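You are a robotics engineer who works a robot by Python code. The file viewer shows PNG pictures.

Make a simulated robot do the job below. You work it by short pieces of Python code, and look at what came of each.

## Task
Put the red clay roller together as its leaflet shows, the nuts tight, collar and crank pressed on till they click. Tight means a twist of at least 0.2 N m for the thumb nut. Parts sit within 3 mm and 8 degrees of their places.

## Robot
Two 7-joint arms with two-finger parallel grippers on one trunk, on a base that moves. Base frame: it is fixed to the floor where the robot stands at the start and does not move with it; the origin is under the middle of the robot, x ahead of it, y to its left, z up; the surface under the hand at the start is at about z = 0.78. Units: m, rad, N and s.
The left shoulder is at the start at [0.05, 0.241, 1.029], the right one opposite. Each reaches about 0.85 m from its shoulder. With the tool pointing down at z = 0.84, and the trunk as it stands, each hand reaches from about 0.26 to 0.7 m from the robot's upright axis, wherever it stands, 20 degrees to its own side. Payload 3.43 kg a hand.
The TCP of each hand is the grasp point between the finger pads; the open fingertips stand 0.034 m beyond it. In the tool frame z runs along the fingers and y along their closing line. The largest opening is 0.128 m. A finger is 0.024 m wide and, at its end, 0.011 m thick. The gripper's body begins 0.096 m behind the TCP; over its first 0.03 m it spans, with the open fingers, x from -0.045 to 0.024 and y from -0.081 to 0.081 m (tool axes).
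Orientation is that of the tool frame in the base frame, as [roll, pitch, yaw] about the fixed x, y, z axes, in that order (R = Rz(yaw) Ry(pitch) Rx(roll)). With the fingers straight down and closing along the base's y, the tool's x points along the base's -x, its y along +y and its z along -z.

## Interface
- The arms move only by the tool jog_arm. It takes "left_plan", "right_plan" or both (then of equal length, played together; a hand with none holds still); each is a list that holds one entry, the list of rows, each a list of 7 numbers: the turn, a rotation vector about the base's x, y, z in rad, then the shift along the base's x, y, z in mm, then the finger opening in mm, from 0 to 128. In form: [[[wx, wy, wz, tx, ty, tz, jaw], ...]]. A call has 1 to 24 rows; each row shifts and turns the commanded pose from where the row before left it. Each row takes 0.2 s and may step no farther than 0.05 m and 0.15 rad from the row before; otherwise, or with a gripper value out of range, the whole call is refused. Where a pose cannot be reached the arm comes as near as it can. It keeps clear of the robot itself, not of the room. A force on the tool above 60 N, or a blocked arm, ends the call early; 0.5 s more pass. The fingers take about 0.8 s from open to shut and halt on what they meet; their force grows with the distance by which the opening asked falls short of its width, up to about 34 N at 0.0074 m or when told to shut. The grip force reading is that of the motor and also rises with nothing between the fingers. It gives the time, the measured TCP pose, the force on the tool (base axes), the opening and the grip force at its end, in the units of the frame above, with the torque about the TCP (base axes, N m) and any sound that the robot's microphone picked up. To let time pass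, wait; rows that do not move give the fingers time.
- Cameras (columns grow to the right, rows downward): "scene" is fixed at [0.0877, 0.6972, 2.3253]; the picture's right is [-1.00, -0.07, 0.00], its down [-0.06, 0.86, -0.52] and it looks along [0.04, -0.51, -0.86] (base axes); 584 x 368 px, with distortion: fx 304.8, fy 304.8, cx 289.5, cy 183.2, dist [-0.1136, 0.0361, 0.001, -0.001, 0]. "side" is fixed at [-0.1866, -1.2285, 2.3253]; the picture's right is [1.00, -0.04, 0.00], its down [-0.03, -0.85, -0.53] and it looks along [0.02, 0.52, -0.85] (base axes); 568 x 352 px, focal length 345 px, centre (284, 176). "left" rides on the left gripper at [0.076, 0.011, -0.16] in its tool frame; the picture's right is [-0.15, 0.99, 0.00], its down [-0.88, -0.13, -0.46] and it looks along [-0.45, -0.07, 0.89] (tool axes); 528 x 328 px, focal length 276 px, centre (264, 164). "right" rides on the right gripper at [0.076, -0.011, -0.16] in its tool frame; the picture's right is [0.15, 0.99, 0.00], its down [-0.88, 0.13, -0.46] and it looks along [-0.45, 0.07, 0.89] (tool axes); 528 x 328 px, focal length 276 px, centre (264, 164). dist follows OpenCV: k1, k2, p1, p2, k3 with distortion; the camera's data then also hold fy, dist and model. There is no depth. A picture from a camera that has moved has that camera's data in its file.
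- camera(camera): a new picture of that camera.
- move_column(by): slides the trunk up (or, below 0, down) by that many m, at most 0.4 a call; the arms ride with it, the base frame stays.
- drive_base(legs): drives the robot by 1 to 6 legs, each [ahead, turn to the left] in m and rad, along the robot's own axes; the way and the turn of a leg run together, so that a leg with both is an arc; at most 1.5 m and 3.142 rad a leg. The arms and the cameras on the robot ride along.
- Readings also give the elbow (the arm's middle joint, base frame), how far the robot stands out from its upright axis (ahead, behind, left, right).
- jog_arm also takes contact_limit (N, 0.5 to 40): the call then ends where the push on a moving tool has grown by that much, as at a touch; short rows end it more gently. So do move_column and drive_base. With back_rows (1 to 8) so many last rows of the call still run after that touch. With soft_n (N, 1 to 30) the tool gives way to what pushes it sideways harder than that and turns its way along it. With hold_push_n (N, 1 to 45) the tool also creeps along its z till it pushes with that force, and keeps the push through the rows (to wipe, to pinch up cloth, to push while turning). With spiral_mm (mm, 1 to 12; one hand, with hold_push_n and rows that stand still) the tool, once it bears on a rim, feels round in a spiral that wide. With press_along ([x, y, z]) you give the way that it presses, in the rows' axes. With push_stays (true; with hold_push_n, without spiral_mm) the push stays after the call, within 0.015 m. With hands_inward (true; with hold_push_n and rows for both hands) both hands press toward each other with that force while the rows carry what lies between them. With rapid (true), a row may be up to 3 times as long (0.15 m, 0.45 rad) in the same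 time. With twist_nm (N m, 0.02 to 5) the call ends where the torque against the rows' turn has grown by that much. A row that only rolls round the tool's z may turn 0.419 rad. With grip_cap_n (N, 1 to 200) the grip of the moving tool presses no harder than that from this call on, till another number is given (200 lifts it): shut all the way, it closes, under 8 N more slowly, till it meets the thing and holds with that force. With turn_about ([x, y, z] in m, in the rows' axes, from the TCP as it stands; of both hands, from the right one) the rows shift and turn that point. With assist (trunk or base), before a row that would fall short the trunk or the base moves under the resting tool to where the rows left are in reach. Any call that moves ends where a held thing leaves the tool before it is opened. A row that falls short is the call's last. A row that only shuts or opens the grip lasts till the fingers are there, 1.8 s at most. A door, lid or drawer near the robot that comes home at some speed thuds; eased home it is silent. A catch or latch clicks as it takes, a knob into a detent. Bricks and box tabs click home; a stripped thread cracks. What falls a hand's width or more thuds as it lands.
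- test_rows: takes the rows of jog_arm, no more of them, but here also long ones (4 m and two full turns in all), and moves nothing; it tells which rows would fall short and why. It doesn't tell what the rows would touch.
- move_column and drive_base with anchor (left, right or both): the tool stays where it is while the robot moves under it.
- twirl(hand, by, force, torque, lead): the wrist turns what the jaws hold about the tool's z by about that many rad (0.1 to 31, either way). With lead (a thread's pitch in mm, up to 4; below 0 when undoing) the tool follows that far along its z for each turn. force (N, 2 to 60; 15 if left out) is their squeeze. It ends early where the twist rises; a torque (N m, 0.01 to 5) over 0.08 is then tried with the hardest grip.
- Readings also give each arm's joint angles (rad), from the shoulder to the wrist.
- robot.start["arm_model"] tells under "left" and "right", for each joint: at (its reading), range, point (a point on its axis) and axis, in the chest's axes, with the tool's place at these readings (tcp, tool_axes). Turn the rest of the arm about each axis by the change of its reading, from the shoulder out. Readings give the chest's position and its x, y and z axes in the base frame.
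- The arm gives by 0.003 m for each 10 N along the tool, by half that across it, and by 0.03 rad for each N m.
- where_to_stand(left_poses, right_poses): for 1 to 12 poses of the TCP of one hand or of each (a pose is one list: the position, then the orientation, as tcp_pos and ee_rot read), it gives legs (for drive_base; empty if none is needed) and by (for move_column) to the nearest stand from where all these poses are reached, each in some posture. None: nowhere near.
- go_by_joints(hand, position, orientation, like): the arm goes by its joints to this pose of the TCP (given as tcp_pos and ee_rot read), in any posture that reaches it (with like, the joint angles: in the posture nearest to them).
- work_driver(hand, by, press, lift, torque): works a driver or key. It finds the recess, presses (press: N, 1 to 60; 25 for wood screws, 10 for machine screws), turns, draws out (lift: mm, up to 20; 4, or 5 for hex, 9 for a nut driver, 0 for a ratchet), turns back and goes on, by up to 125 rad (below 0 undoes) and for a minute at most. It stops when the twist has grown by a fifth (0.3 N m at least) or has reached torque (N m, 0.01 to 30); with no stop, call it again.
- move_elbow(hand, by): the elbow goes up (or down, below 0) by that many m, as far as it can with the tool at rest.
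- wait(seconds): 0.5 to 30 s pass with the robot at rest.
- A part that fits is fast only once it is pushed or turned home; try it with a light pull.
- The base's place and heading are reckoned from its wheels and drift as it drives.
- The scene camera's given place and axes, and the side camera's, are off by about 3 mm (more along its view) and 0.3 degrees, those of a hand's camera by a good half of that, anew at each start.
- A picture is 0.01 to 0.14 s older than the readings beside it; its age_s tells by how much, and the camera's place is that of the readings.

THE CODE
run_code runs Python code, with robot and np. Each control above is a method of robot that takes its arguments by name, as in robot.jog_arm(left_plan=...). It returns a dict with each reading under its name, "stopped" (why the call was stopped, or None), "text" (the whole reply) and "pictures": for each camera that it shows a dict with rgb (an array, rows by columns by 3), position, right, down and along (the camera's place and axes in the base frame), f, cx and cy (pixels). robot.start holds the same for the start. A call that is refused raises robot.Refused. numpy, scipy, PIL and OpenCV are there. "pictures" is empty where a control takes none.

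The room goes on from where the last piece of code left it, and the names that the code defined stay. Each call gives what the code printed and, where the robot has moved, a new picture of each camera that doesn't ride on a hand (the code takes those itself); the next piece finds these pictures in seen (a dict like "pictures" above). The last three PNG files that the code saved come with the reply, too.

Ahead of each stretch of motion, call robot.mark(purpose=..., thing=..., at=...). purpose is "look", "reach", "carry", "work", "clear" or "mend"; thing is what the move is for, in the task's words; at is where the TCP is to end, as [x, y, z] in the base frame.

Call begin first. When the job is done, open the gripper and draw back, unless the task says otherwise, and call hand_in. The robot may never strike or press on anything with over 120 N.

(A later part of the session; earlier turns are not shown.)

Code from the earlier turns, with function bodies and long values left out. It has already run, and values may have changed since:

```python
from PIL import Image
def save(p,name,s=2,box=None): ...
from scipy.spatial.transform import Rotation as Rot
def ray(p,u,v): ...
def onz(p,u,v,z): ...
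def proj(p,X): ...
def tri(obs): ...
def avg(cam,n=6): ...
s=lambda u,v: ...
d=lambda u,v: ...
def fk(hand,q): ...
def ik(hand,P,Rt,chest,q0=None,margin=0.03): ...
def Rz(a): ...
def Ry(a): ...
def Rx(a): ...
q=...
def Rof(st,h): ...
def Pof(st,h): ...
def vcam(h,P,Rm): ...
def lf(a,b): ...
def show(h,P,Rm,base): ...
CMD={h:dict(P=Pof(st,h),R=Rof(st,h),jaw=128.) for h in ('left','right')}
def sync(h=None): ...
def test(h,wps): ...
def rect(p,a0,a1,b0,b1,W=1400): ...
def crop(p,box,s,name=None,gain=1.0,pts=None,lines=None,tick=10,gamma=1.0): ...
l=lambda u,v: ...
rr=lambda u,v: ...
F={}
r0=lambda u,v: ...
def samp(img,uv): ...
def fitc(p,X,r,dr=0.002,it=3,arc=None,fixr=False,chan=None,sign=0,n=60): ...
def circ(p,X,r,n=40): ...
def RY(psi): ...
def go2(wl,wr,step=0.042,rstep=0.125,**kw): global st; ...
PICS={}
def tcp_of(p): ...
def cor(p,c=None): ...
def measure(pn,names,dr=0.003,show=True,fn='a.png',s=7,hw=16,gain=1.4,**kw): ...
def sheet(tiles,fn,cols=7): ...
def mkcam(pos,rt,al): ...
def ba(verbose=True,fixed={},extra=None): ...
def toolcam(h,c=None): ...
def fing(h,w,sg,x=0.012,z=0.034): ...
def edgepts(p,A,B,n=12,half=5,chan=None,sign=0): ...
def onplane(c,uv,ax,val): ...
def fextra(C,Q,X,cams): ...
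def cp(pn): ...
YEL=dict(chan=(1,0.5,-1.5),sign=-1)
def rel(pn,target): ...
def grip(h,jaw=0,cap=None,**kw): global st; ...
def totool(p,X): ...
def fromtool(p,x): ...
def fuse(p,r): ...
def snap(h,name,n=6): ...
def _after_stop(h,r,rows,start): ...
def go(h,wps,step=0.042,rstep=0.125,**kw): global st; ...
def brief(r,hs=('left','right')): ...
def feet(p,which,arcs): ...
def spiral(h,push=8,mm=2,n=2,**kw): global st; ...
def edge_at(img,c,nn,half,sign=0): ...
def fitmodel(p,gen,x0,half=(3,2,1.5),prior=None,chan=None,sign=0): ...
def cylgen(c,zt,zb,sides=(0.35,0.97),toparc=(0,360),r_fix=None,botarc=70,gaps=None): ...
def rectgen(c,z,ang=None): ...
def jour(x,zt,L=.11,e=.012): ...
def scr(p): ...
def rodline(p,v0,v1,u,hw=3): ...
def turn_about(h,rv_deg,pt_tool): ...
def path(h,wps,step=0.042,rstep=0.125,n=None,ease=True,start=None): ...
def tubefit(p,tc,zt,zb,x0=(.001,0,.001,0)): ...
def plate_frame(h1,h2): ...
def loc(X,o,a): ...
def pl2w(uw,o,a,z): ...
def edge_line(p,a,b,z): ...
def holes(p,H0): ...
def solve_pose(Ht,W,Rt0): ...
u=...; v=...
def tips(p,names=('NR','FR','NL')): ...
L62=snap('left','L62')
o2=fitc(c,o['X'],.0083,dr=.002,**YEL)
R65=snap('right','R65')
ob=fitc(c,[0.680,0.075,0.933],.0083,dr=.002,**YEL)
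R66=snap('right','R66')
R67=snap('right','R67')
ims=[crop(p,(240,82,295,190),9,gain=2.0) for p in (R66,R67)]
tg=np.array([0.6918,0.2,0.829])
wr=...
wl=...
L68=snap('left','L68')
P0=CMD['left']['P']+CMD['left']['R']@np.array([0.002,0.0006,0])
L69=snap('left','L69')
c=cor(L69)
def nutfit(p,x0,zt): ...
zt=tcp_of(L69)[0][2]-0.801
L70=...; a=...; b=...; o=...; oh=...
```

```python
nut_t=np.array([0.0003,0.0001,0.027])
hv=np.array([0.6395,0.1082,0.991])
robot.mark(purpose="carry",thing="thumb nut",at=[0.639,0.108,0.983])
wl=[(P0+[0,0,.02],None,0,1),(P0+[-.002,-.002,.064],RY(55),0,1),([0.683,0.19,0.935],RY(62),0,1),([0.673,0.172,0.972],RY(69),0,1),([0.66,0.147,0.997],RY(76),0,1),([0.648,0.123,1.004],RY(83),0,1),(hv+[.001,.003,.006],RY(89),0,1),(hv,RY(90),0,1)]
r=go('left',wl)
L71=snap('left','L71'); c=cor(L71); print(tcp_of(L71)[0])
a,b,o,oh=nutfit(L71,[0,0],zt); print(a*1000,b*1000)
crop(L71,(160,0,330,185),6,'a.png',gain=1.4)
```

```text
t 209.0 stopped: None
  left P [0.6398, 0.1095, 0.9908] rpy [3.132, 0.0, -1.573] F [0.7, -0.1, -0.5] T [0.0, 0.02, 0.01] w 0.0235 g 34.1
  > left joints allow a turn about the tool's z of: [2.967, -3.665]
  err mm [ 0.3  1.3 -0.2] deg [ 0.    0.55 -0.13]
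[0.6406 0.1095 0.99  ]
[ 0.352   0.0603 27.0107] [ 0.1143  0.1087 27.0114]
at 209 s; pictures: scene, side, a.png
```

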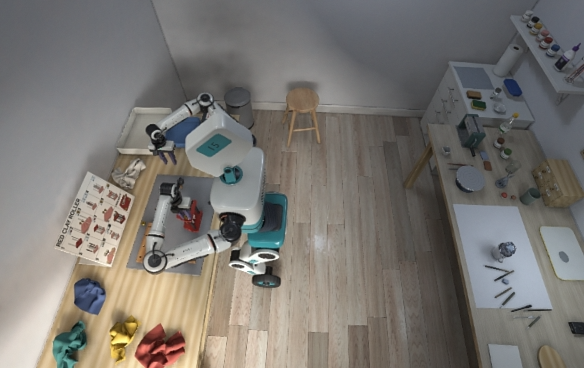

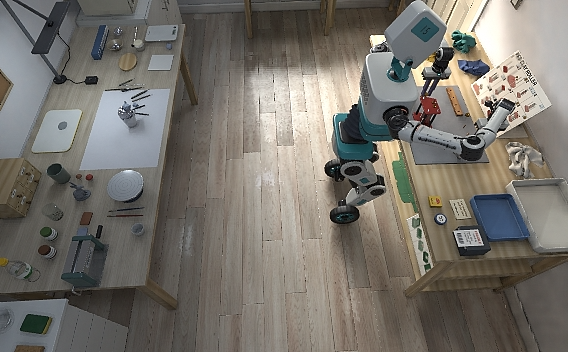

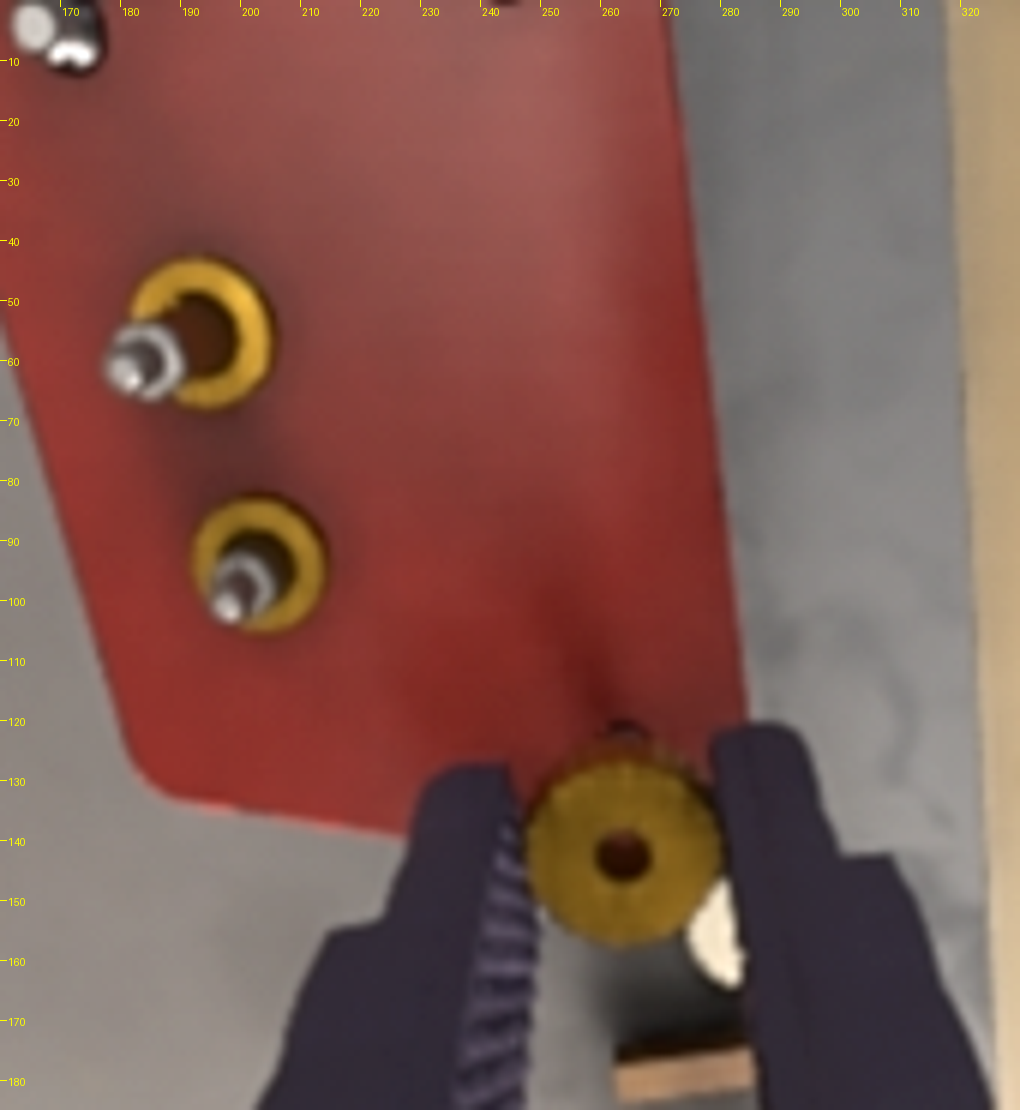

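```python
b3=fitc(c,[0.681,0.075,0.933],.0083,dr=.002,**YEL); b4=fitc(c,[0.681,0.047,0.933],.0083,dr=.002,**YEL); print(b3['X'],b3['r'],b4['X'],b4['r'])
print('FR',onz(c,165.6,4.3,.9436),'plain tip',onz(c,198,101,.9548),'red tip',onz(c,181.3,61.8,.9713))
e=edgepts(L71,(262.5,119.8),(265.2,119.8),n=4,half=2,chan=(1,0,0)); print('r3 near edge',onz(c,*e.mean(0),0.9278))
print('nut bottom',fromtool(L71,[.0002,.0001,.0415]))
print('bush3',tri([(c,*b3['uv']),(cor(R65),*ob['uv']),(cor(L62),*o2['uv']),(cor(R67),268.3,105.2)]),'bush4',tri([(c,*b4['uv']),(cor(R67),262.5,142.3)]))
```

```text
[0.6821 0.0747 0.933 ] 0.008267383627542941 [0.682  0.0465 0.933 ] 0.008266427231968786
FR [0.6888 0.0134 0.9436] plain tip [0.6815 0.0744 0.9548] red tip [0.6808 0.0464 0.9713]
r3 near edge [0.6391 0.1037 0.9278]
nut bottom [0.6402 0.1093 0.9485]
bush3 (array([0.6808, 0.074 , 0.9363]), [array([ 0.6, -0.2]), array([1.2, 0.2]), array([1.4, 0. ]), array([0.5, 0.3])]) bush4 (array([0.6807, 0.0464, 0.9374]), [array([0.4, 0.1]), array([0.3, 0.2])])
at 209 s; pictures: none, as the robot has not moved
```

```python
P0,R2_=turn_about('left',[0,-0.45,0.1],[0,0,.0415]); P0=P0+[-0.0010,-0.0014,0]
r=go('left',[(P0+[0,0,-.002],R2_,0,1),(P0+[0,0,-.022],None,0,12)],contact_limit=2.5)
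CMD['left']['R']=RY(90)
L72=snap('left','L72'); c=cor(L72); print(tcp_of(L72)[0])
a,b,o,oh=nutfit(L72,[0,0],zt); print(a*1000,b*1000,'nut bottom',fromtool(L72,[.0002,.0001,.0415]))
b3=fitc(c,[0.681,0.075,0.936],.0083,dr=.002,**YEL); b4=fitc(c,[0.681,0.047,0.936],.0083,dr=.002,**YEL); print(b3['X'],b4['X'])
print('earlier',onz(cor(L71),*fitc(cor(L71),[0.681,0.075,0.936],.0083,dr=.002,**YEL)['uv'],0.936))
crop(L72,(225,105,305,180),9,'a.png',gain=1.8)
```

```text
t 211.0 stopped: stopped in row 8 (left hand): the force on the tool changed by as much as was asked; the commanded pose now lies on the row's line, as far along as the tool got
  left P [0.6395, 0.1074, 0.9797] rpy [-3.139, -0.001, -1.575] F [0.3, 0.3, -0.1] T [0.03, -0.01, -0.01] w 0.0235 g 34.0
  > left joints allow a turn about the tool's z of: [2.967, -3.665]
  err mm [1.3 0.6 0. ] deg [-0.06  0.3  -0.34]
[0.639  0.1072 0.9794]
[ 0.3195  0.1829 27.0104] [ 0.0541  0.0799 27.0104] nut bottom [0.6389 0.1069 0.9379]
[0.6812 0.0737 0.936 ] [0.6812 0.046  0.936 ]
earlier [0.6814 0.0741 0.936 ]
at 211 s; pictures: scene, side, a.png
```

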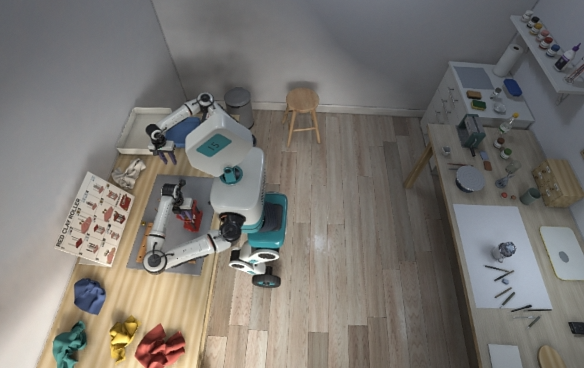

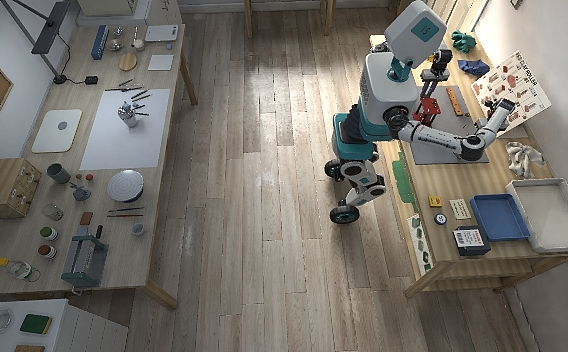

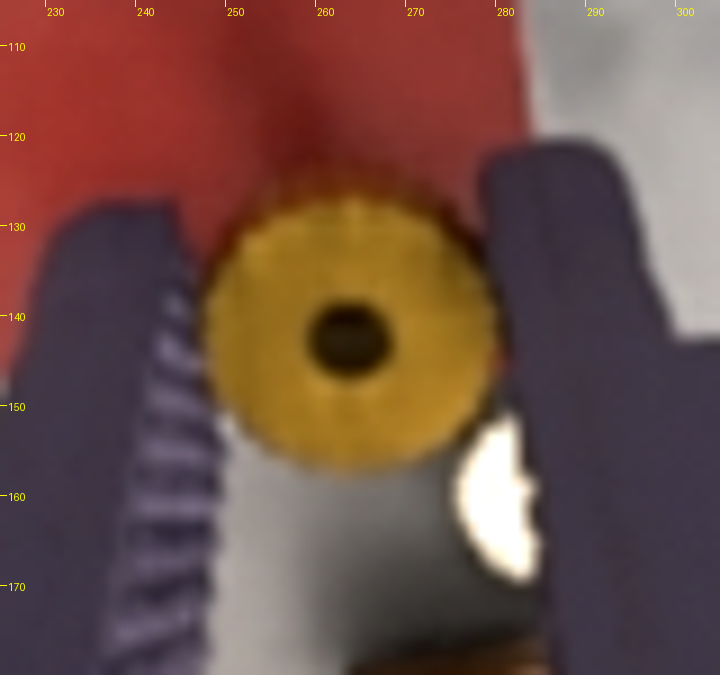

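```python
robot.mark(purpose="work",thing="thumb nut",at=[0.639,0.108,0.970])
r=robot.twirl(hand='left',by=18.85,force=15,torque=0.3,lead=1.0); st=r; print(r['text'])
L73=snap('left','L73'); c=cor(L73); print(tcp_of(L73)[0])
crop(L73,(160,20,340,200),6,'a.png',gain=1.6)
```

```text
t: 270.2
left_tcp_pos: [0.6386, 0.1079, 0.9768]
left_ee_rot: [-3.126, 0.0, 2.094]
left_force: [-0.3, -0.4, -0.1]
left_mean force: [-0.01, -0.08, -0.04]
left_ft_torque: [0.02, 0.03, 0.05]
left_grip_width: 0.0378
left_grip_force: 0.1
left_joint angles: [1.41, 0.515, -1.04, 2.19, -1.403, 2.009, -2.51]
left_elbow: [0.6488, 0.3796, 1.0813]
right_tcp_pos: [0.8179, -0.2191, 0.971]
right_ee_rot: [3.14, -0.002, 1.568]
right_force: [-0.3, 0.3, -0.2]
right_mean force: [-0.02, 0.07, -0.17]
right_ft_torque: [0.0, 0.01, 0.02]
right_grip_width: 0.0416
right_grip_force: 0.1
right_joint angles: [1.955, 0.717, -1.827, 1.597, -1.285, 1.564, -0.728]
right_elbow: [0.6017, -0.4319, 1.2018]
trunk travel left (down, up): [-0.289, 0.112]
robot x, y, heading: [0.3179, -0.0001, -0.006]
stands out: [0.56, 0.28, 0.447, 0.499]
chest position: [0.3234, 0.001, 1.1151]
chest axes: [[1.0, -0.0015, 0.0], [0.0015, 1.0, 0.0], [0.0, 0.0, 1.0]]
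fingers rolled: 18.326
strokes: 7
[0.6393 0.108  0.9769]
at 270 s; pictures: scene, side, a.png
```

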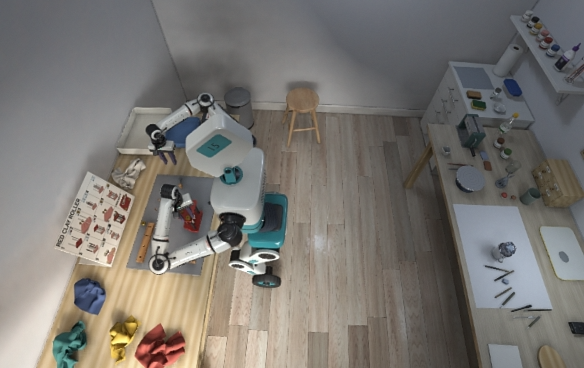

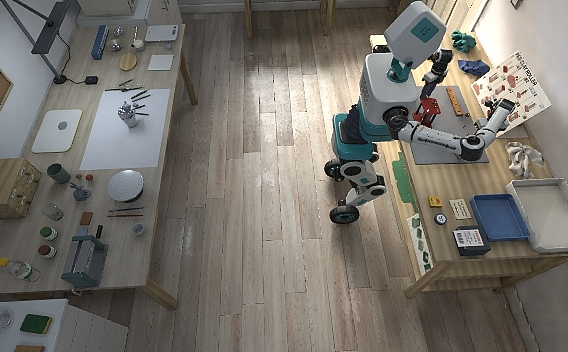

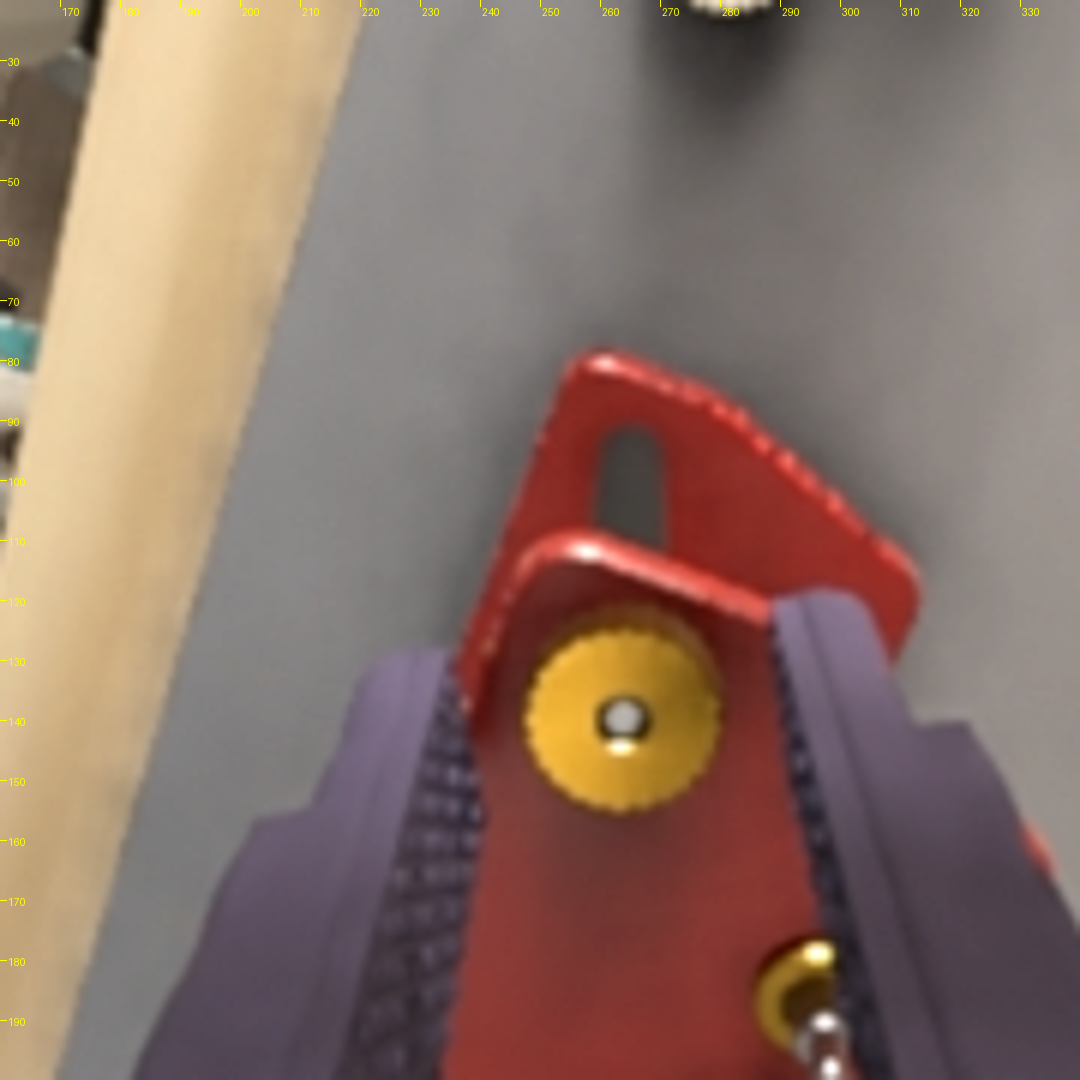

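```python
tipo=fitc(c,[0.639,0.1077,0.9436],.0021,dr=.0012,chan=(1,1,1),sign=-1); print(tipo)
for z in (0.942,0.944,0.946,0.948):
    o=fitc(c,[tipo['X'][0],tipo['X'][1],z],.0119,dr=.002,**YEL); print(z,(o['X']-tipo['X'])[:2]*1000,o['r']*1000)
for p in (L70,L71,L72):
    a,b,o_,oh=nutfit(p,[0,0],zt); print(o_['r']*1000)
crop(L73,(240,105,290,162),18,'a.png',gain=1.5,tick=5)
print(r['stopped'])
```

```text
{'X': array([0.6389, 0.1078, 0.9436]), 'r': np.float64(0.001936872559444976), 'uv': array([263.9159, 139.7096]), 'res': np.float64(0.0577755033748978), 'n': 60}
0.942 [ 0.3346 -1.0744] 11.950636945742952
0.944 [ 0.0668 -0.3042] 11.826146993593165
0.946 [-0.201   0.4661] 11.701655935915579
0.948 [-0.4688  1.2363] 11.577163833052058
12.043685821500661
11.722788443270634
11.78132068381467
None
at 270 s; pictures: a.png
```

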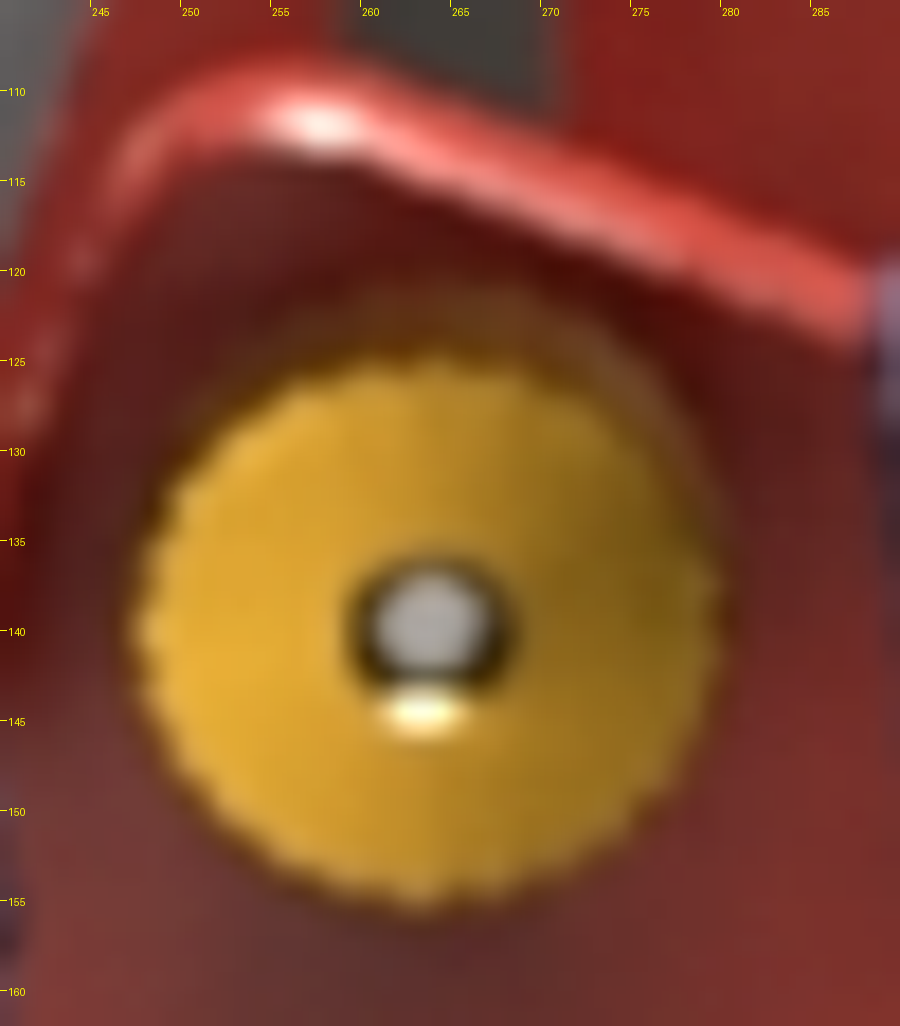

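```python
CMD['left']=dict(P=np.array([0.639,0.1079,0.9768]),R=RY(-60),jaw=37.8)
r=go('left',[([0.639,0.1079,0.9715],None,34,2)])
print(r['left_joint angles'],r['left_elbow'])
r=robot.twirl(hand='left',by=21,force=15,torque=0.3,lead=1.5); st=r; brief(r,('left',)); print(r['left_joint angles'],r['left_elbow'])
L74=snap('left','L74'); c=cor(L74); print(tcp_of(L74)[0])
crop(L74,(200,70,330,200),7,'a.png',gain=1.6)
```

```text
t 271.2 stopped: None
  left P [0.6406, 0.1082, 0.9712] rpy [-3.126, 0.0, 2.094] F [0.0, 0.4, 0.1] T [-0.01, 0.04, -0.02] w 0.0338 g 0.1
  > left joints allow a turn about the tool's z of: [0.349, -5.585]
  err mm [ 1.6  0.3 -0.3] deg [-0.45  0.77 -0.02]
[1.431, 0.545, -1.1, 2.201, -1.414, 1.953, -2.527] [0.6458, 0.3859, 1.0903]
t 330.2 stopped: None
  left P [0.6396, 0.1075, 0.9698] rpy [-3.121, -0.01, 2.088] F [-0.51, -0.32, -0.07] T [-0.02, 0.0, 0.01] w 0.0377 g 0.0
  > fingers rolled: 15.708
  > strokes: 6
[1.382, 0.515, -1.052, 2.192, -1.431, 2.009, -2.52] [0.6514, 0.3775, 1.077]
[0.6401 0.108  0.9699]
at 330 s; pictures: scene, side, a.png
```

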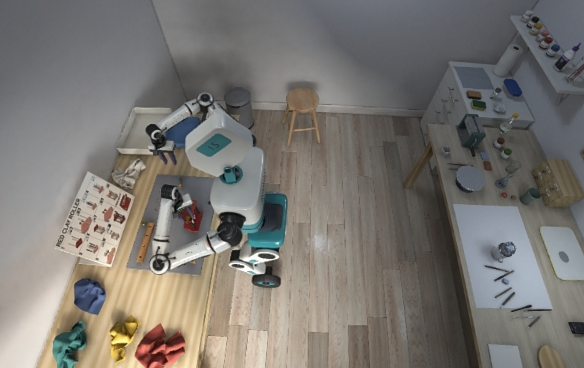

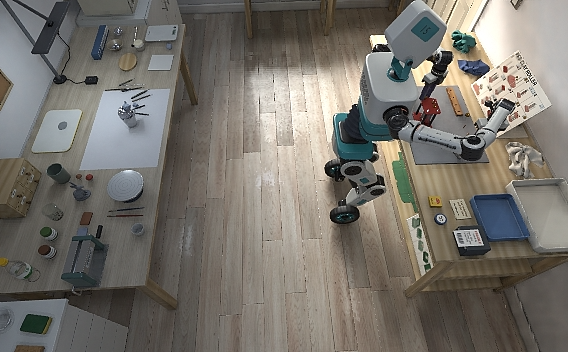

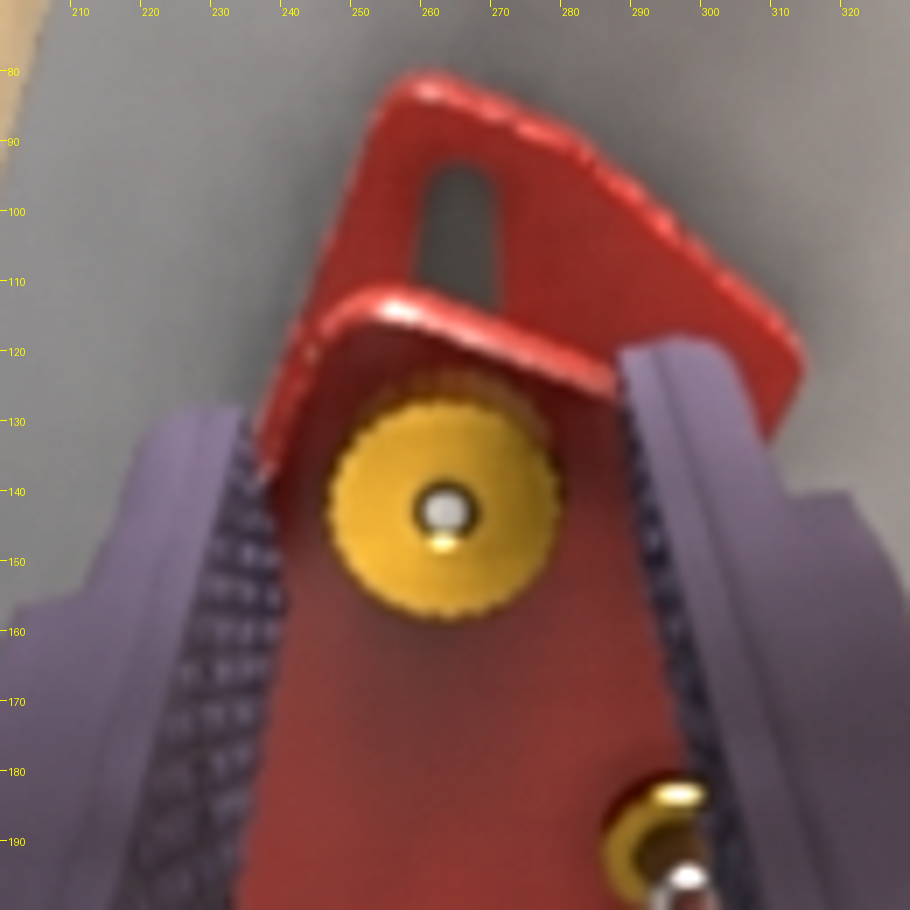

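```python
def nutheight(p,xy):
    c=cor(p); tipo=fitc(c,[xy[0],xy[1],0.9436],.0021,dr=.0012,chan=(1,1,1),sign=-1,it=4)
    o=fitc(c,[tipo['X'][0],tipo['X'][1],0.944],.0119,dr=.002,**YEL)
    o_,d_=ray(c,*o['uv']); hd=d_[:2]/np.linalg.norm(d_[:2]); s_=((tipo['X'][:2]-o_[:2])@hd)/np.linalg.norm(d_[:2])
    return (o_+d_*s_)[2],tipo['X'],o['r']
print(nutheight(L73,[0.639,0.1078]),nutheight(L74,[0.6395,0.1078]))
ims=[crop(p,(240,105+k,290,162+k),14,gain=1.5,tick=5) for p,k in ((L73,0),(L74,3))]
sheet([np.array(i) for i in ims],'a.png',2); print(r['text'])
```

```text
(np.float64(0.944758491028798), array([0.6389, 0.1078, 0.9436]), np.float64(0.011826146993593105)) (np.float64(0.9435200890050738), array([0.6394, 0.1081, 0.9436]), np.float64(0.011697149724428674))
t: 330.2
left_tcp_pos: [0.6396, 0.1075, 0.9698]
left_ee_rot: [-3.121, -0.01, 2.088]
left_force: [0.4, -0.4, -0.1]
left_mean force: [-0.51, -0.32, -0.07]
left_ft_torque: [-0.02, 0.0, 0.01]
left_grip_width: 0.0377
left_grip_force: 0.0
left_joint angles: [1.382, 0.515, -1.052, 2.192, -1.431, 2.009, -2.52]
left_elbow: [0.6514, 0.3775, 1.077]
right_tcp_pos: [0.8179, -0.2191, 0.9711]
right_ee_rot: [3.141, -0.002, 1.569]
right_force: [0.5, -0.2, 0.6]
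right_mean force: [0.21, -0.08, 0.14]
right_ft_torque: [0.05, -0.04, -0.01]
right_grip_width: 0.0416
right_grip_force: 0.1
right_joint angles: [1.948, 0.719, -1.829, 1.6, -1.29, 1.555, -0.726]
right_elbow: [0.6055, -0.4318, 1.2066]
trunk travel left (down, up): [-0.292, 0.11]
robot x, y, heading: [0.3179, -0.0001, -0.006]
stands out: [0.56, 0.28, 0.447, 0.5]
chest position: [0.3243, 0.0008, 1.1187]
chest axes: [[1.0, -0.0015, 0.0], [0.0015, 1.0, 0.0], [0.0, 0.0, 1.0]]
fingers rolled: 15.708
strokes: 6
at 330 s; pictures: a.png
```

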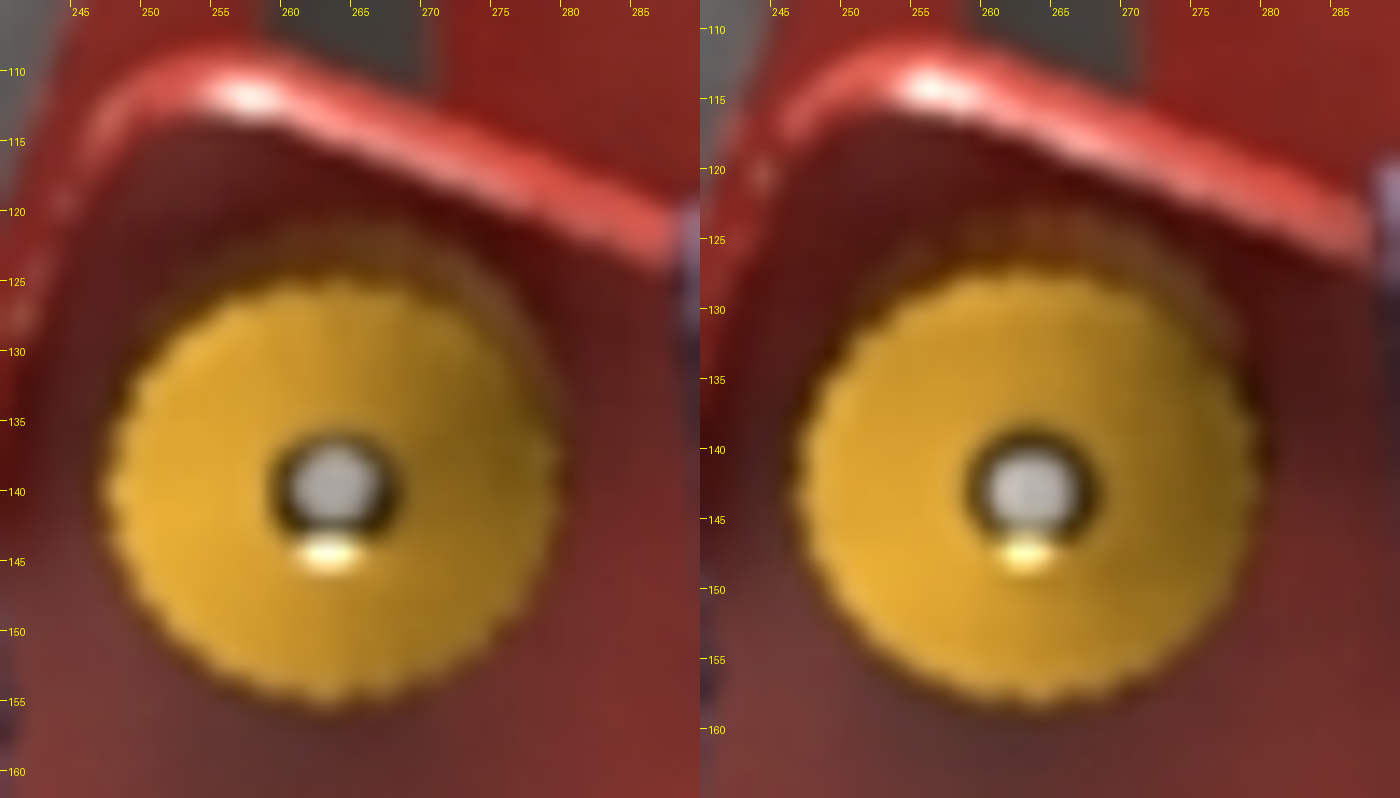

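```python
def roll(h,by,jaw,per=0.41,**kw):
    """pure roll about the tool's z (positive = tighten)"""
    global st
    n=int(np.ceil(abs(by)/per-1e-9)); ax=CMD[h]['R']@[0,0,1]
    rows=[list(ax*by/n)+[0,0,0,jaw]]*n
    r=robot.jog_arm(**{h+'_plan':[rows]},**kw); st=r; brief(r,(h,))
    Rm=Rof(r,h); psi=np.degrees(np.arctan2(-Rm[1,0],-Rm[0,0])); print('  psi',round(psi,1),'tilt',np.round(np.degrees(Rm[:2,2]),2),'j',r[h+'_joint angles'],'elbow',r[h+'_elbow'])
    CMD[h]['R']=Rot.from_rotvec(ax*by).as_matrix()@CMD[h]['R'] if not r['stopped'] else RY(psi); CMD[h]['jaw']=jaw
    return r
CMD['left']=dict(P=(Pof(st,'left')+tcp_of(L74)[0])/2,R=Rof(st,'left'),jaw=37.7)
r=go('left',[([0.6392,0.1079,0.9700],RY(-52),33,1)]); print(r['left_joint angles'])
r=roll('left',-np.radians(232),33)
```

```text
t 331.2 stopped: None
  left P [0.6389, 0.1086, 0.9702] rpy [3.136, -0.001, 2.237] F [-0.6, 0.5, -0.3] T [0.02, -0.02, 0.0] w 0.0326 g 0.1
  > left joints allow a turn about the tool's z of: [0.524, -5.411]
  err mm [-0.3  0.7  0.2] deg [ 0.24 -0.22  0.17]
[1.459, 0.553, -1.145, 2.217, -1.424, 1.922, -2.375]
t 333.7 stopped: None
  left P [0.6387, 0.1087, 0.9704] rpy [3.138, -0.005, 0.008] F [-0.2, -0.1, 0.6] T [0.02, 0.01, -0.02] w 0.0326 g 0.0
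  > left joints allow a turn about the tool's z of: [4.538, -2.094]
  psi -179.5 tilt [ 0.29 -0.2 ] j [1.92, 0.635, -1.607, 2.22, -1.248, 1.534, 1.583] elbow [0.617, 0.4118, 1.2084]
at 334 s; pictures: scene, side
```

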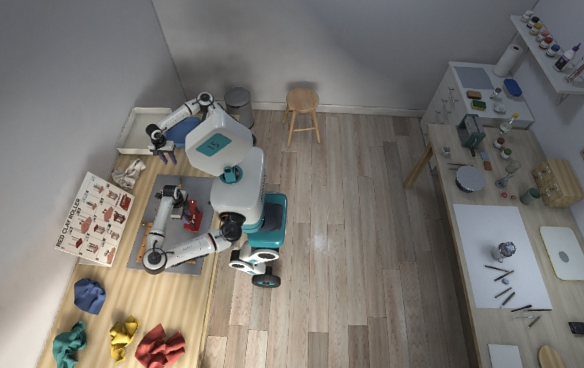

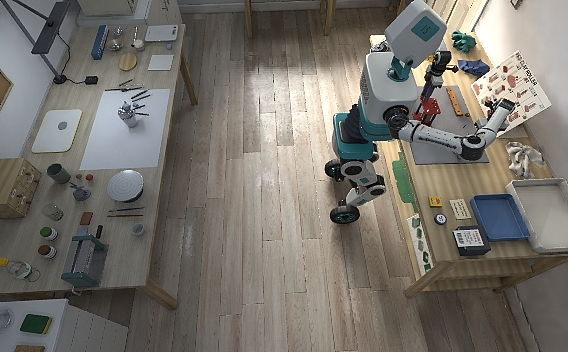

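```python
print(CMD)
print(st.keys())
print(st['text'])
p=snap('left','n1a')
save(p['rgb'],'n1a.png') if False else None
```

```text
{'left': {'P': array([0.6392, 0.1079, 0.97  ]), 'R': array([[ 1.,  0.,  0.],
       [ 0., -1.,  0.],
       [ 0., -0., -1.]]), 'jaw': 33}, 'right': {'P': array([ 0.82, -0.22,  0.97]), 'R': array([[-0.,  1.,  0.],
       [ 1.,  0.,  0.],
       [ 0.,  0., -1.]]), 'jaw': 42}}
dict_keys(['stopped', 'text', 't', 'left_tcp_pos', 'left_ee_rot', 'left_force', 'left_ft_torque', 'left_grip_width', 'left_grip_force', 'left_joint angles', 'left_elbow', 'right_tcp_pos', 'right_ee_rot', 'right_force', 'right_ft_torque', 'right_grip_width', 'right_grip_force', 'right_joint angles', 'right_elbow', "left joints allow a turn about the tool's z of", 'trunk travel left (down, up)', 'robot x, y, heading', 'stands out', 'chest position', 'chest axes', 'pictures'])
t: 333.7
left_tcp_pos: [0.6387, 0.1087, 0.9704]
left_ee_rot: [3.138, -0.005, 0.008]
left_force: [-0.2, -0.1, 0.6]
left_ft_torque: [0.02, 0.01, -0.02]
left_grip_width: 0.0326
left_grip_force: 0.0
left_joint angles: [1.92, 0.635, -1.607, 2.22, -1.248, 1.534, 1.583]
left_elbow: [0.617, 0.4118, 1.2084]
right_tcp_pos: [0.8178, -0.2193, 0.9709]
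right_ee_rot: [3.139, -0.001, 1.567]
right_force: [0.7, -0.7, 0.1]
right_ft_torque: [-0.01, 0.02, 0.01]
right_grip_width: 0.0416
right_grip_force: 0.2
right_joint angles: [1.951, 0.717, -1.841, 1.602, -1.288, 1.546, -0.726]
right_elbow: [0.6029, -0.4303, 1.2058]
left joints allow a turn about the tool's z of: [4.538, -2.094]
trunk travel left (down, up): [-0.292, 0.11]
robot x, y, heading: [0.3179, -0.0001, -0.006]
stands out: [0.56, 0.28, 0.467, 0.5]
chest position: [0.323, 0.0017, 1.1204]
chest axes: [[1.0, -0.0015, 0.0001], [0.0015, 1.0, 0.0001], [-0.0001, -0.0001, 1.0]]
at 334 s; pictures: none, as the robot has not moved
```

```python
p=PICS['n1a']
c=cor(p)
u,v=proj(c,np.array([0.6391,0.1078,0.9436]))
print(u,v)
crop(p,[u-70,v-55,u+70,v+55],7,'a.png',gain=1.1)
Image.fromarray(p['rgb'].astype(np.uint8)).resize((1056,656),Image.BICUBIC).save('b.png')
print(nutheight(p,(0.6391,0.1078)))
q=snap('right','rwait',4)
Image.fromarray(q['rgb'].astype(np.uint8)).resize((1056,656),Image.BICUBIC).save('c.png')
print([k for k in PICS])
```

```text
Traceback (most recent call last):
  File "code116", line 3, in <module>
    u,v=proj(c,np.array([0.6391,0.1078,0.9436]))
    ^^^
ValueError: not enough values to unpack (expected 2, got 1)
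at 334 s; pictures: none, as the robot has not moved
```

```python
p=PICS['n1a']
c=cor(p)
u,v=proj(c,np.array([0.6391,0.1078,0.9436]))[0]
print(u,v)
crop(p,[u-70,v-55,u+70,v+55],7,'a.png',gain=1.1)
Image.fromarray(p['rgb'].astype(np.uint8)).resize((1056,656),Image.BICUBIC).save('b.png')
print(nutheight(p,(0.6391,0.1078)))
q=snap('right','rwait',4)
Image.fromarray(q['rgb'].astype(np.uint8)).resize((1056,656),Image.BICUBIC).save('c.png')
print([k for k in PICS])
```

```text
265.10693334893784 143.02589685121598
(np.float64(0.9421259196159969), array([0.6392, 0.1083, 0.9436]), np.float64(0.012604699270654832))
['L1', 'R1', 'L2', 'R2', 'L3', 'L4', 'L5', 'R5', 'L6', 'L7', 'R7', 'R8', 'R9', 'R10', 'R11', 'R12', 'R13', 'R14', 'R15', 'R16', 'R17', 'R18', 'R19', 'L20', 'R20', 'L21', 'L22', 'L23', 'L24', 'L25', 'L26', 'L27', 'L28', 'L29', 'L30', 'L31', 'L32', 'L33', 'L34', 'L35', 'L36', 'L37', 'R38', 'L38', 'R39', 'R40', 'R41', 'R42', 'R43', 'R44', 'R45', 'R46', 'R47', 'L48', 'R48', 'L49', 'L50', 'L51', 'L52', 'L53', 'L54', 'L55', 'L56', 'L57', 'L58', 'L59', 'L60', 'L61', 'L62', 'R63', 'L63', 'R64', 'R65', 'R66', 'R67', 'L68', 'R68', 'L69', 'L70', 'L71', 'L72', 'L73', 'L74', 'n1a', 'rwait']
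at 334 s; pictures: a.png, b.png, c.png
```

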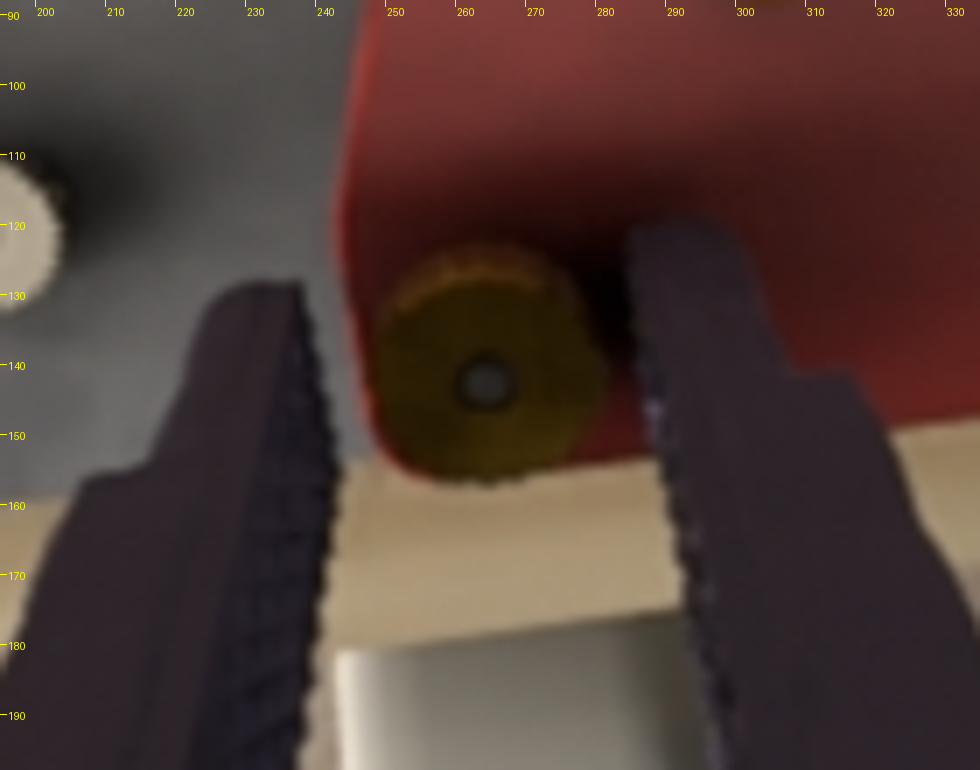

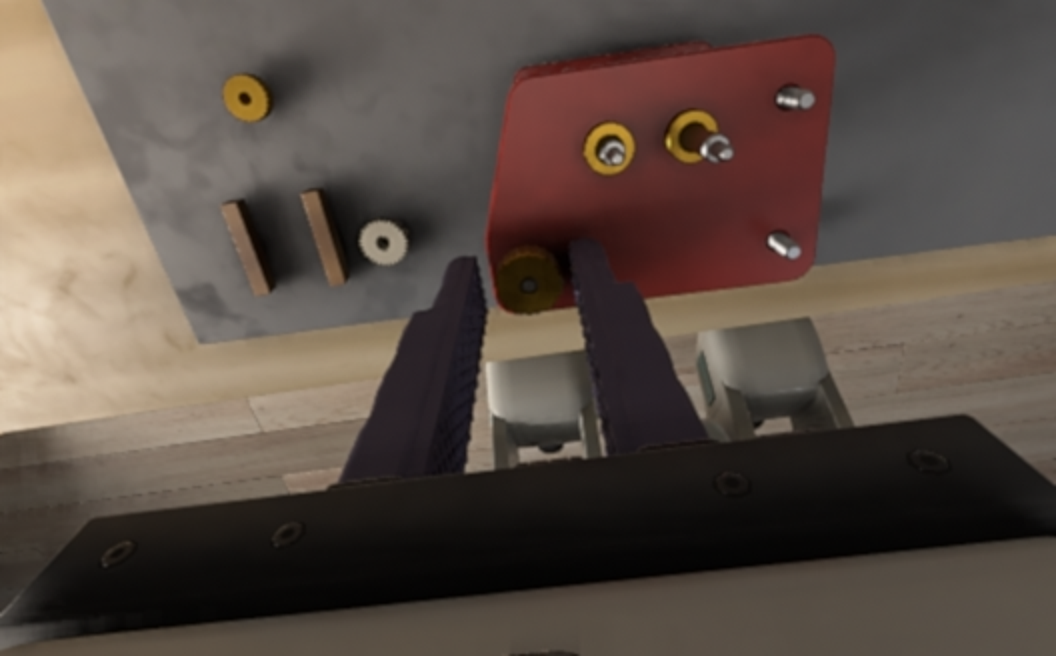

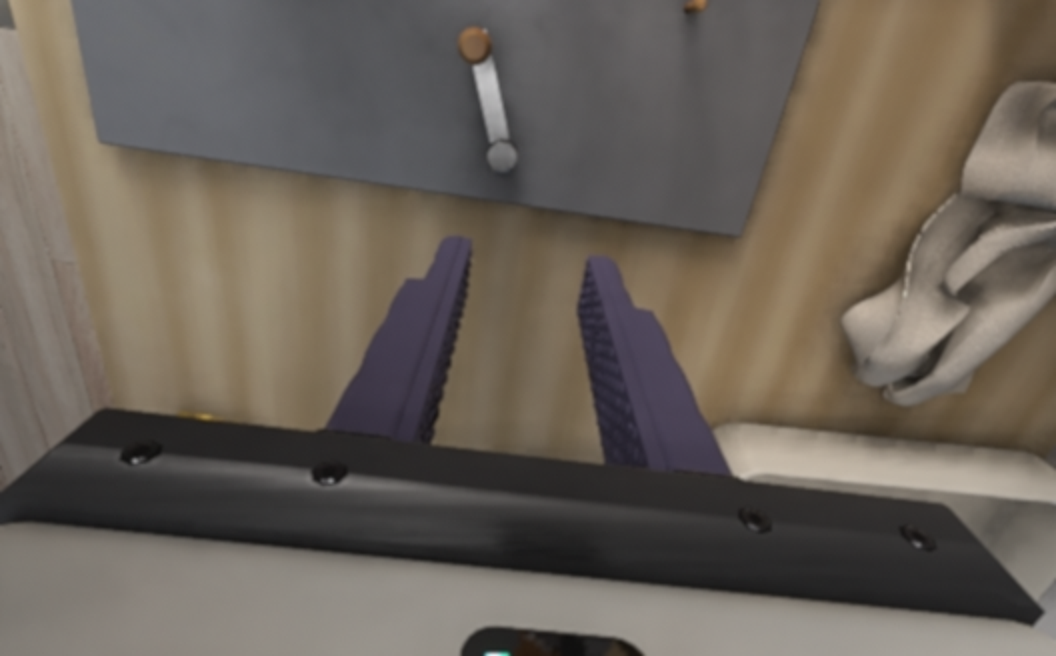

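```python
robot.mark(purpose='work',thing='first thumb nut',at=[0.639,0.108,0.970])
r=grip('left',0,cap=200)
r=roll('left',3.6,0,per=0.3,twist_nm=0.15)
```

```text
t 334.4 stopped: None
  left P [0.6387, 0.1083, 0.9704] rpy [3.137, -0.005, 0.008] F [-0.19, 0.06, -0.16] T [-0.15, -0.03, 0.0] w 0.0232 g 34.1
  > left joints allow a turn about the tool's z of: [4.538, -2.094]
t 335.2 stopped: stopped in row 2 (left hand): the torque grew by the amount asked; the commanded pose is now the measured one
  left P [0.6386, 0.1084, 0.9704] rpy [3.136, -0.005, -0.175] F [-0.3, -0.8, -0.3] T [-0.02, 0.01, -0.28] w 0.0231 g 34.5
  > left joints allow a turn about the tool's z of: [4.363, -2.269]
  psi 170.0 tilt [ 0.23 -0.37] j [1.888, 0.637, -1.574, 2.22, -1.26, 1.557, 1.407] elbow [0.6232, 0.4107, 1.2021]
at 335 s; pictures: scene, side
```

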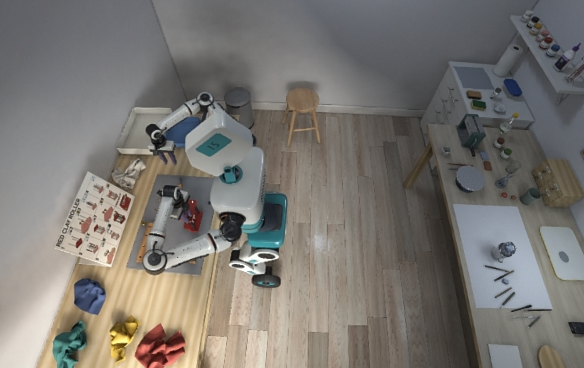

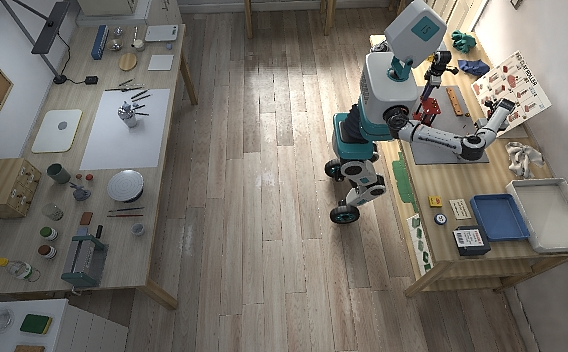

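```python
print(st['text'])
p=snap('left','n1b')
Image.fromarray(p['rgb'].astype(np.uint8)).resize((1056,656),Image.BICUBIC).save('b.png')
for nm in ('n1a','n1b'):
    q=PICS[nm]; print(nm,tcp_of(q) if False else '',{k:np.round(v,4) for k,v in tips(q).items()})
c=cor(p)
u,v=proj(c,np.array([0.6391,0.1078,0.9436]))[0]
crop(p,[u-70,v-55,u+70,v+55],7,'a.png',gain=1.1)
```

```text
t: 335.2
left_tcp_pos: [0.6386, 0.1084, 0.9704]
left_ee_rot: [3.136, -0.005, -0.175]
left_force: [-0.3, -0.8, -0.3]
left_ft_torque: [-0.02, 0.01, -0.28]
left_grip_width: 0.0231
left_grip_force: 34.5
left_joint angles: [1.888, 0.637, -1.574, 2.22, -1.26, 1.557, 1.407]
left_elbow: [0.6232, 0.4107, 1.2021]
right_tcp_pos: [0.8179, -0.2192, 0.971]
right_ee_rot: [3.139, -0.001, 1.567]
right_force: [-0.3, 0.2, 0.7]
right_ft_torque: [-0.01, 0.02, 0.01]
right_grip_width: 0.0416
right_grip_force: 0.0
right_joint angles: [1.953, 0.717, -1.841, 1.602, -1.288, 1.546, -0.726]
right_elbow: [0.6029, -0.4303, 1.2058]
left joints allow a turn about the tool's z of: [4.363, -2.269]
trunk travel left (down, up): [-0.292, 0.109]
robot x, y, heading: [0.3179, -0.0001, -0.006]
stands out: [0.56, 0.28, 0.466, 0.5]
chest position: [0.3231, 0.0017, 1.1204]
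chest axes: [[1.0, -0.0015, 0.0], [0.0015, 1.0, 0.0001], [0.0, -0.0001, 1.0]]
stopped in row 2 (left hand): the torque grew by the amount asked; the commanded pose is now the measured one
n1a  {'NR': array([0.6382, 0.0143, 0.9436]), 'FR': array([0.6881, 0.0139, 0.9436]), 'NL': array([0.6392, 0.1083, 0.9436])}
n1b  {'NR': array([0.6384, 0.0146, 0.9436]), 'FR': array([0.6882, 0.0141, 0.9436]), 'NL': array([0.6393, 0.1084, 0.9436])}
at 335 s; pictures: b.png, a.png
```

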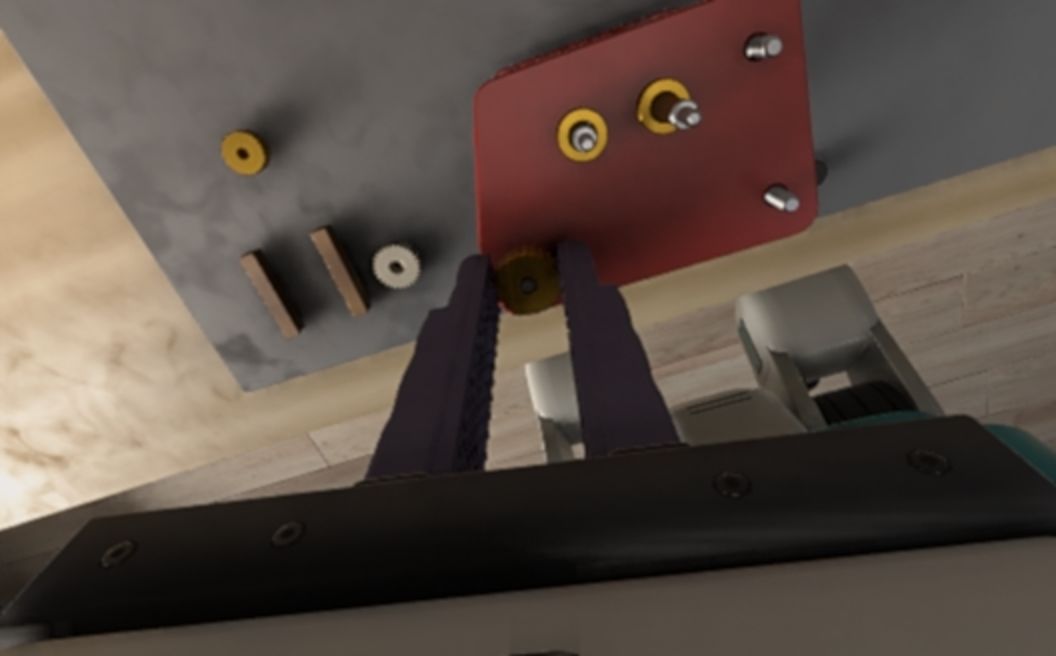

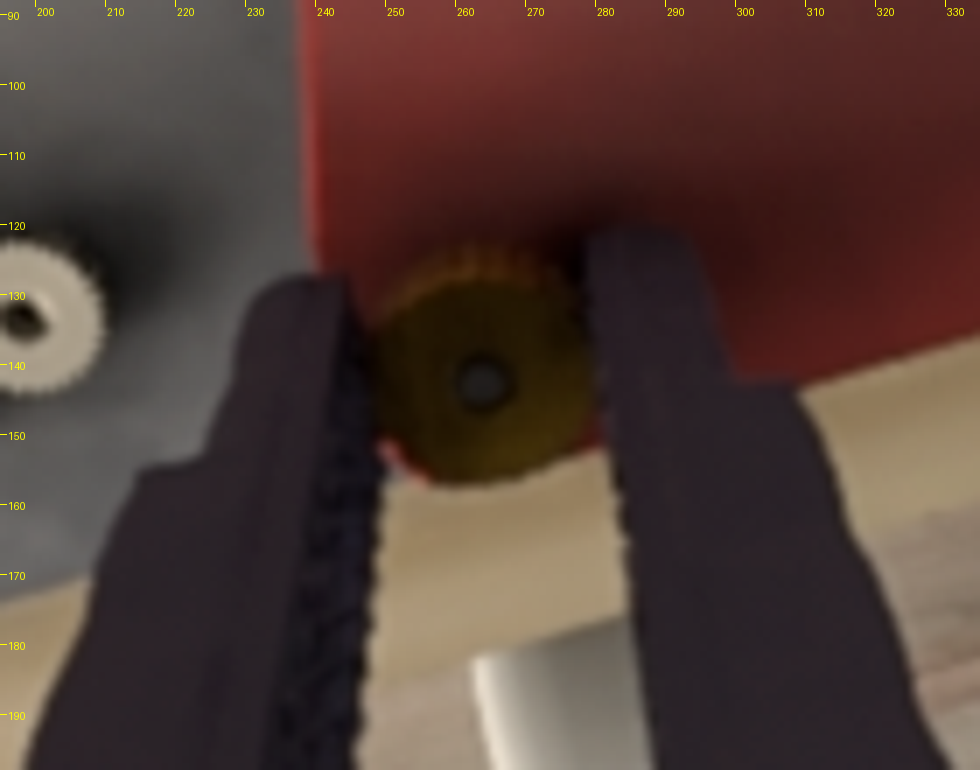

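```python
def tq(h,by,n=2,jaw=0):
    global st
    ax=CMD[h]['R']@[0,0,1]
    rows=[list(ax*by/n)+[0,0,0,jaw]]*n
    r=robot.jog_arm(**{h+'_plan':[rows]}); st=r
    CMD[h]['R']=Rot.from_rotvec(ax*by).as_matrix()@CMD[h]['R']
    Rm=Rof(r,h); psi=np.degrees(np.arctan2(-Rm[1,0],-Rm[0,0]))
    print('t',r['t'],'psi',round(psi,1),'T',r[h+'_ft_torque'],'F',r[h+'_force'],'w',r[h+'_grip_width'],r['stopped'],[l for l in r['text'].split('\n') if 'sound' in l or 'heard' in l])
    return r[h+'_ft_torque'][2]
for i in range(4):
    T=tq('left',0.07)
    if abs(T)>=0.33: break
```

```text
t 336.1 psi 166.9 T [0.01, 0.02, 0.17] F [-0.6, -3.1, 0.0] w 0.0231 None []
t 336.7 psi 162.9 T [0.0, 0.01, 0.32] F [0.4, -3.8, 3.0] w 0.0232 None []
t 337.4 psi 159.0 T [0.12, -0.04, 0.27] F [-0.4, -1.9, -1.2] w 0.0231 None []
t 338.1 psi 154.8 T [-0.02, -0.02, 0.21] F [-0.1, -1.0, 0.3] w 0.0232 None []
at 338 s; pictures: scene, side
```

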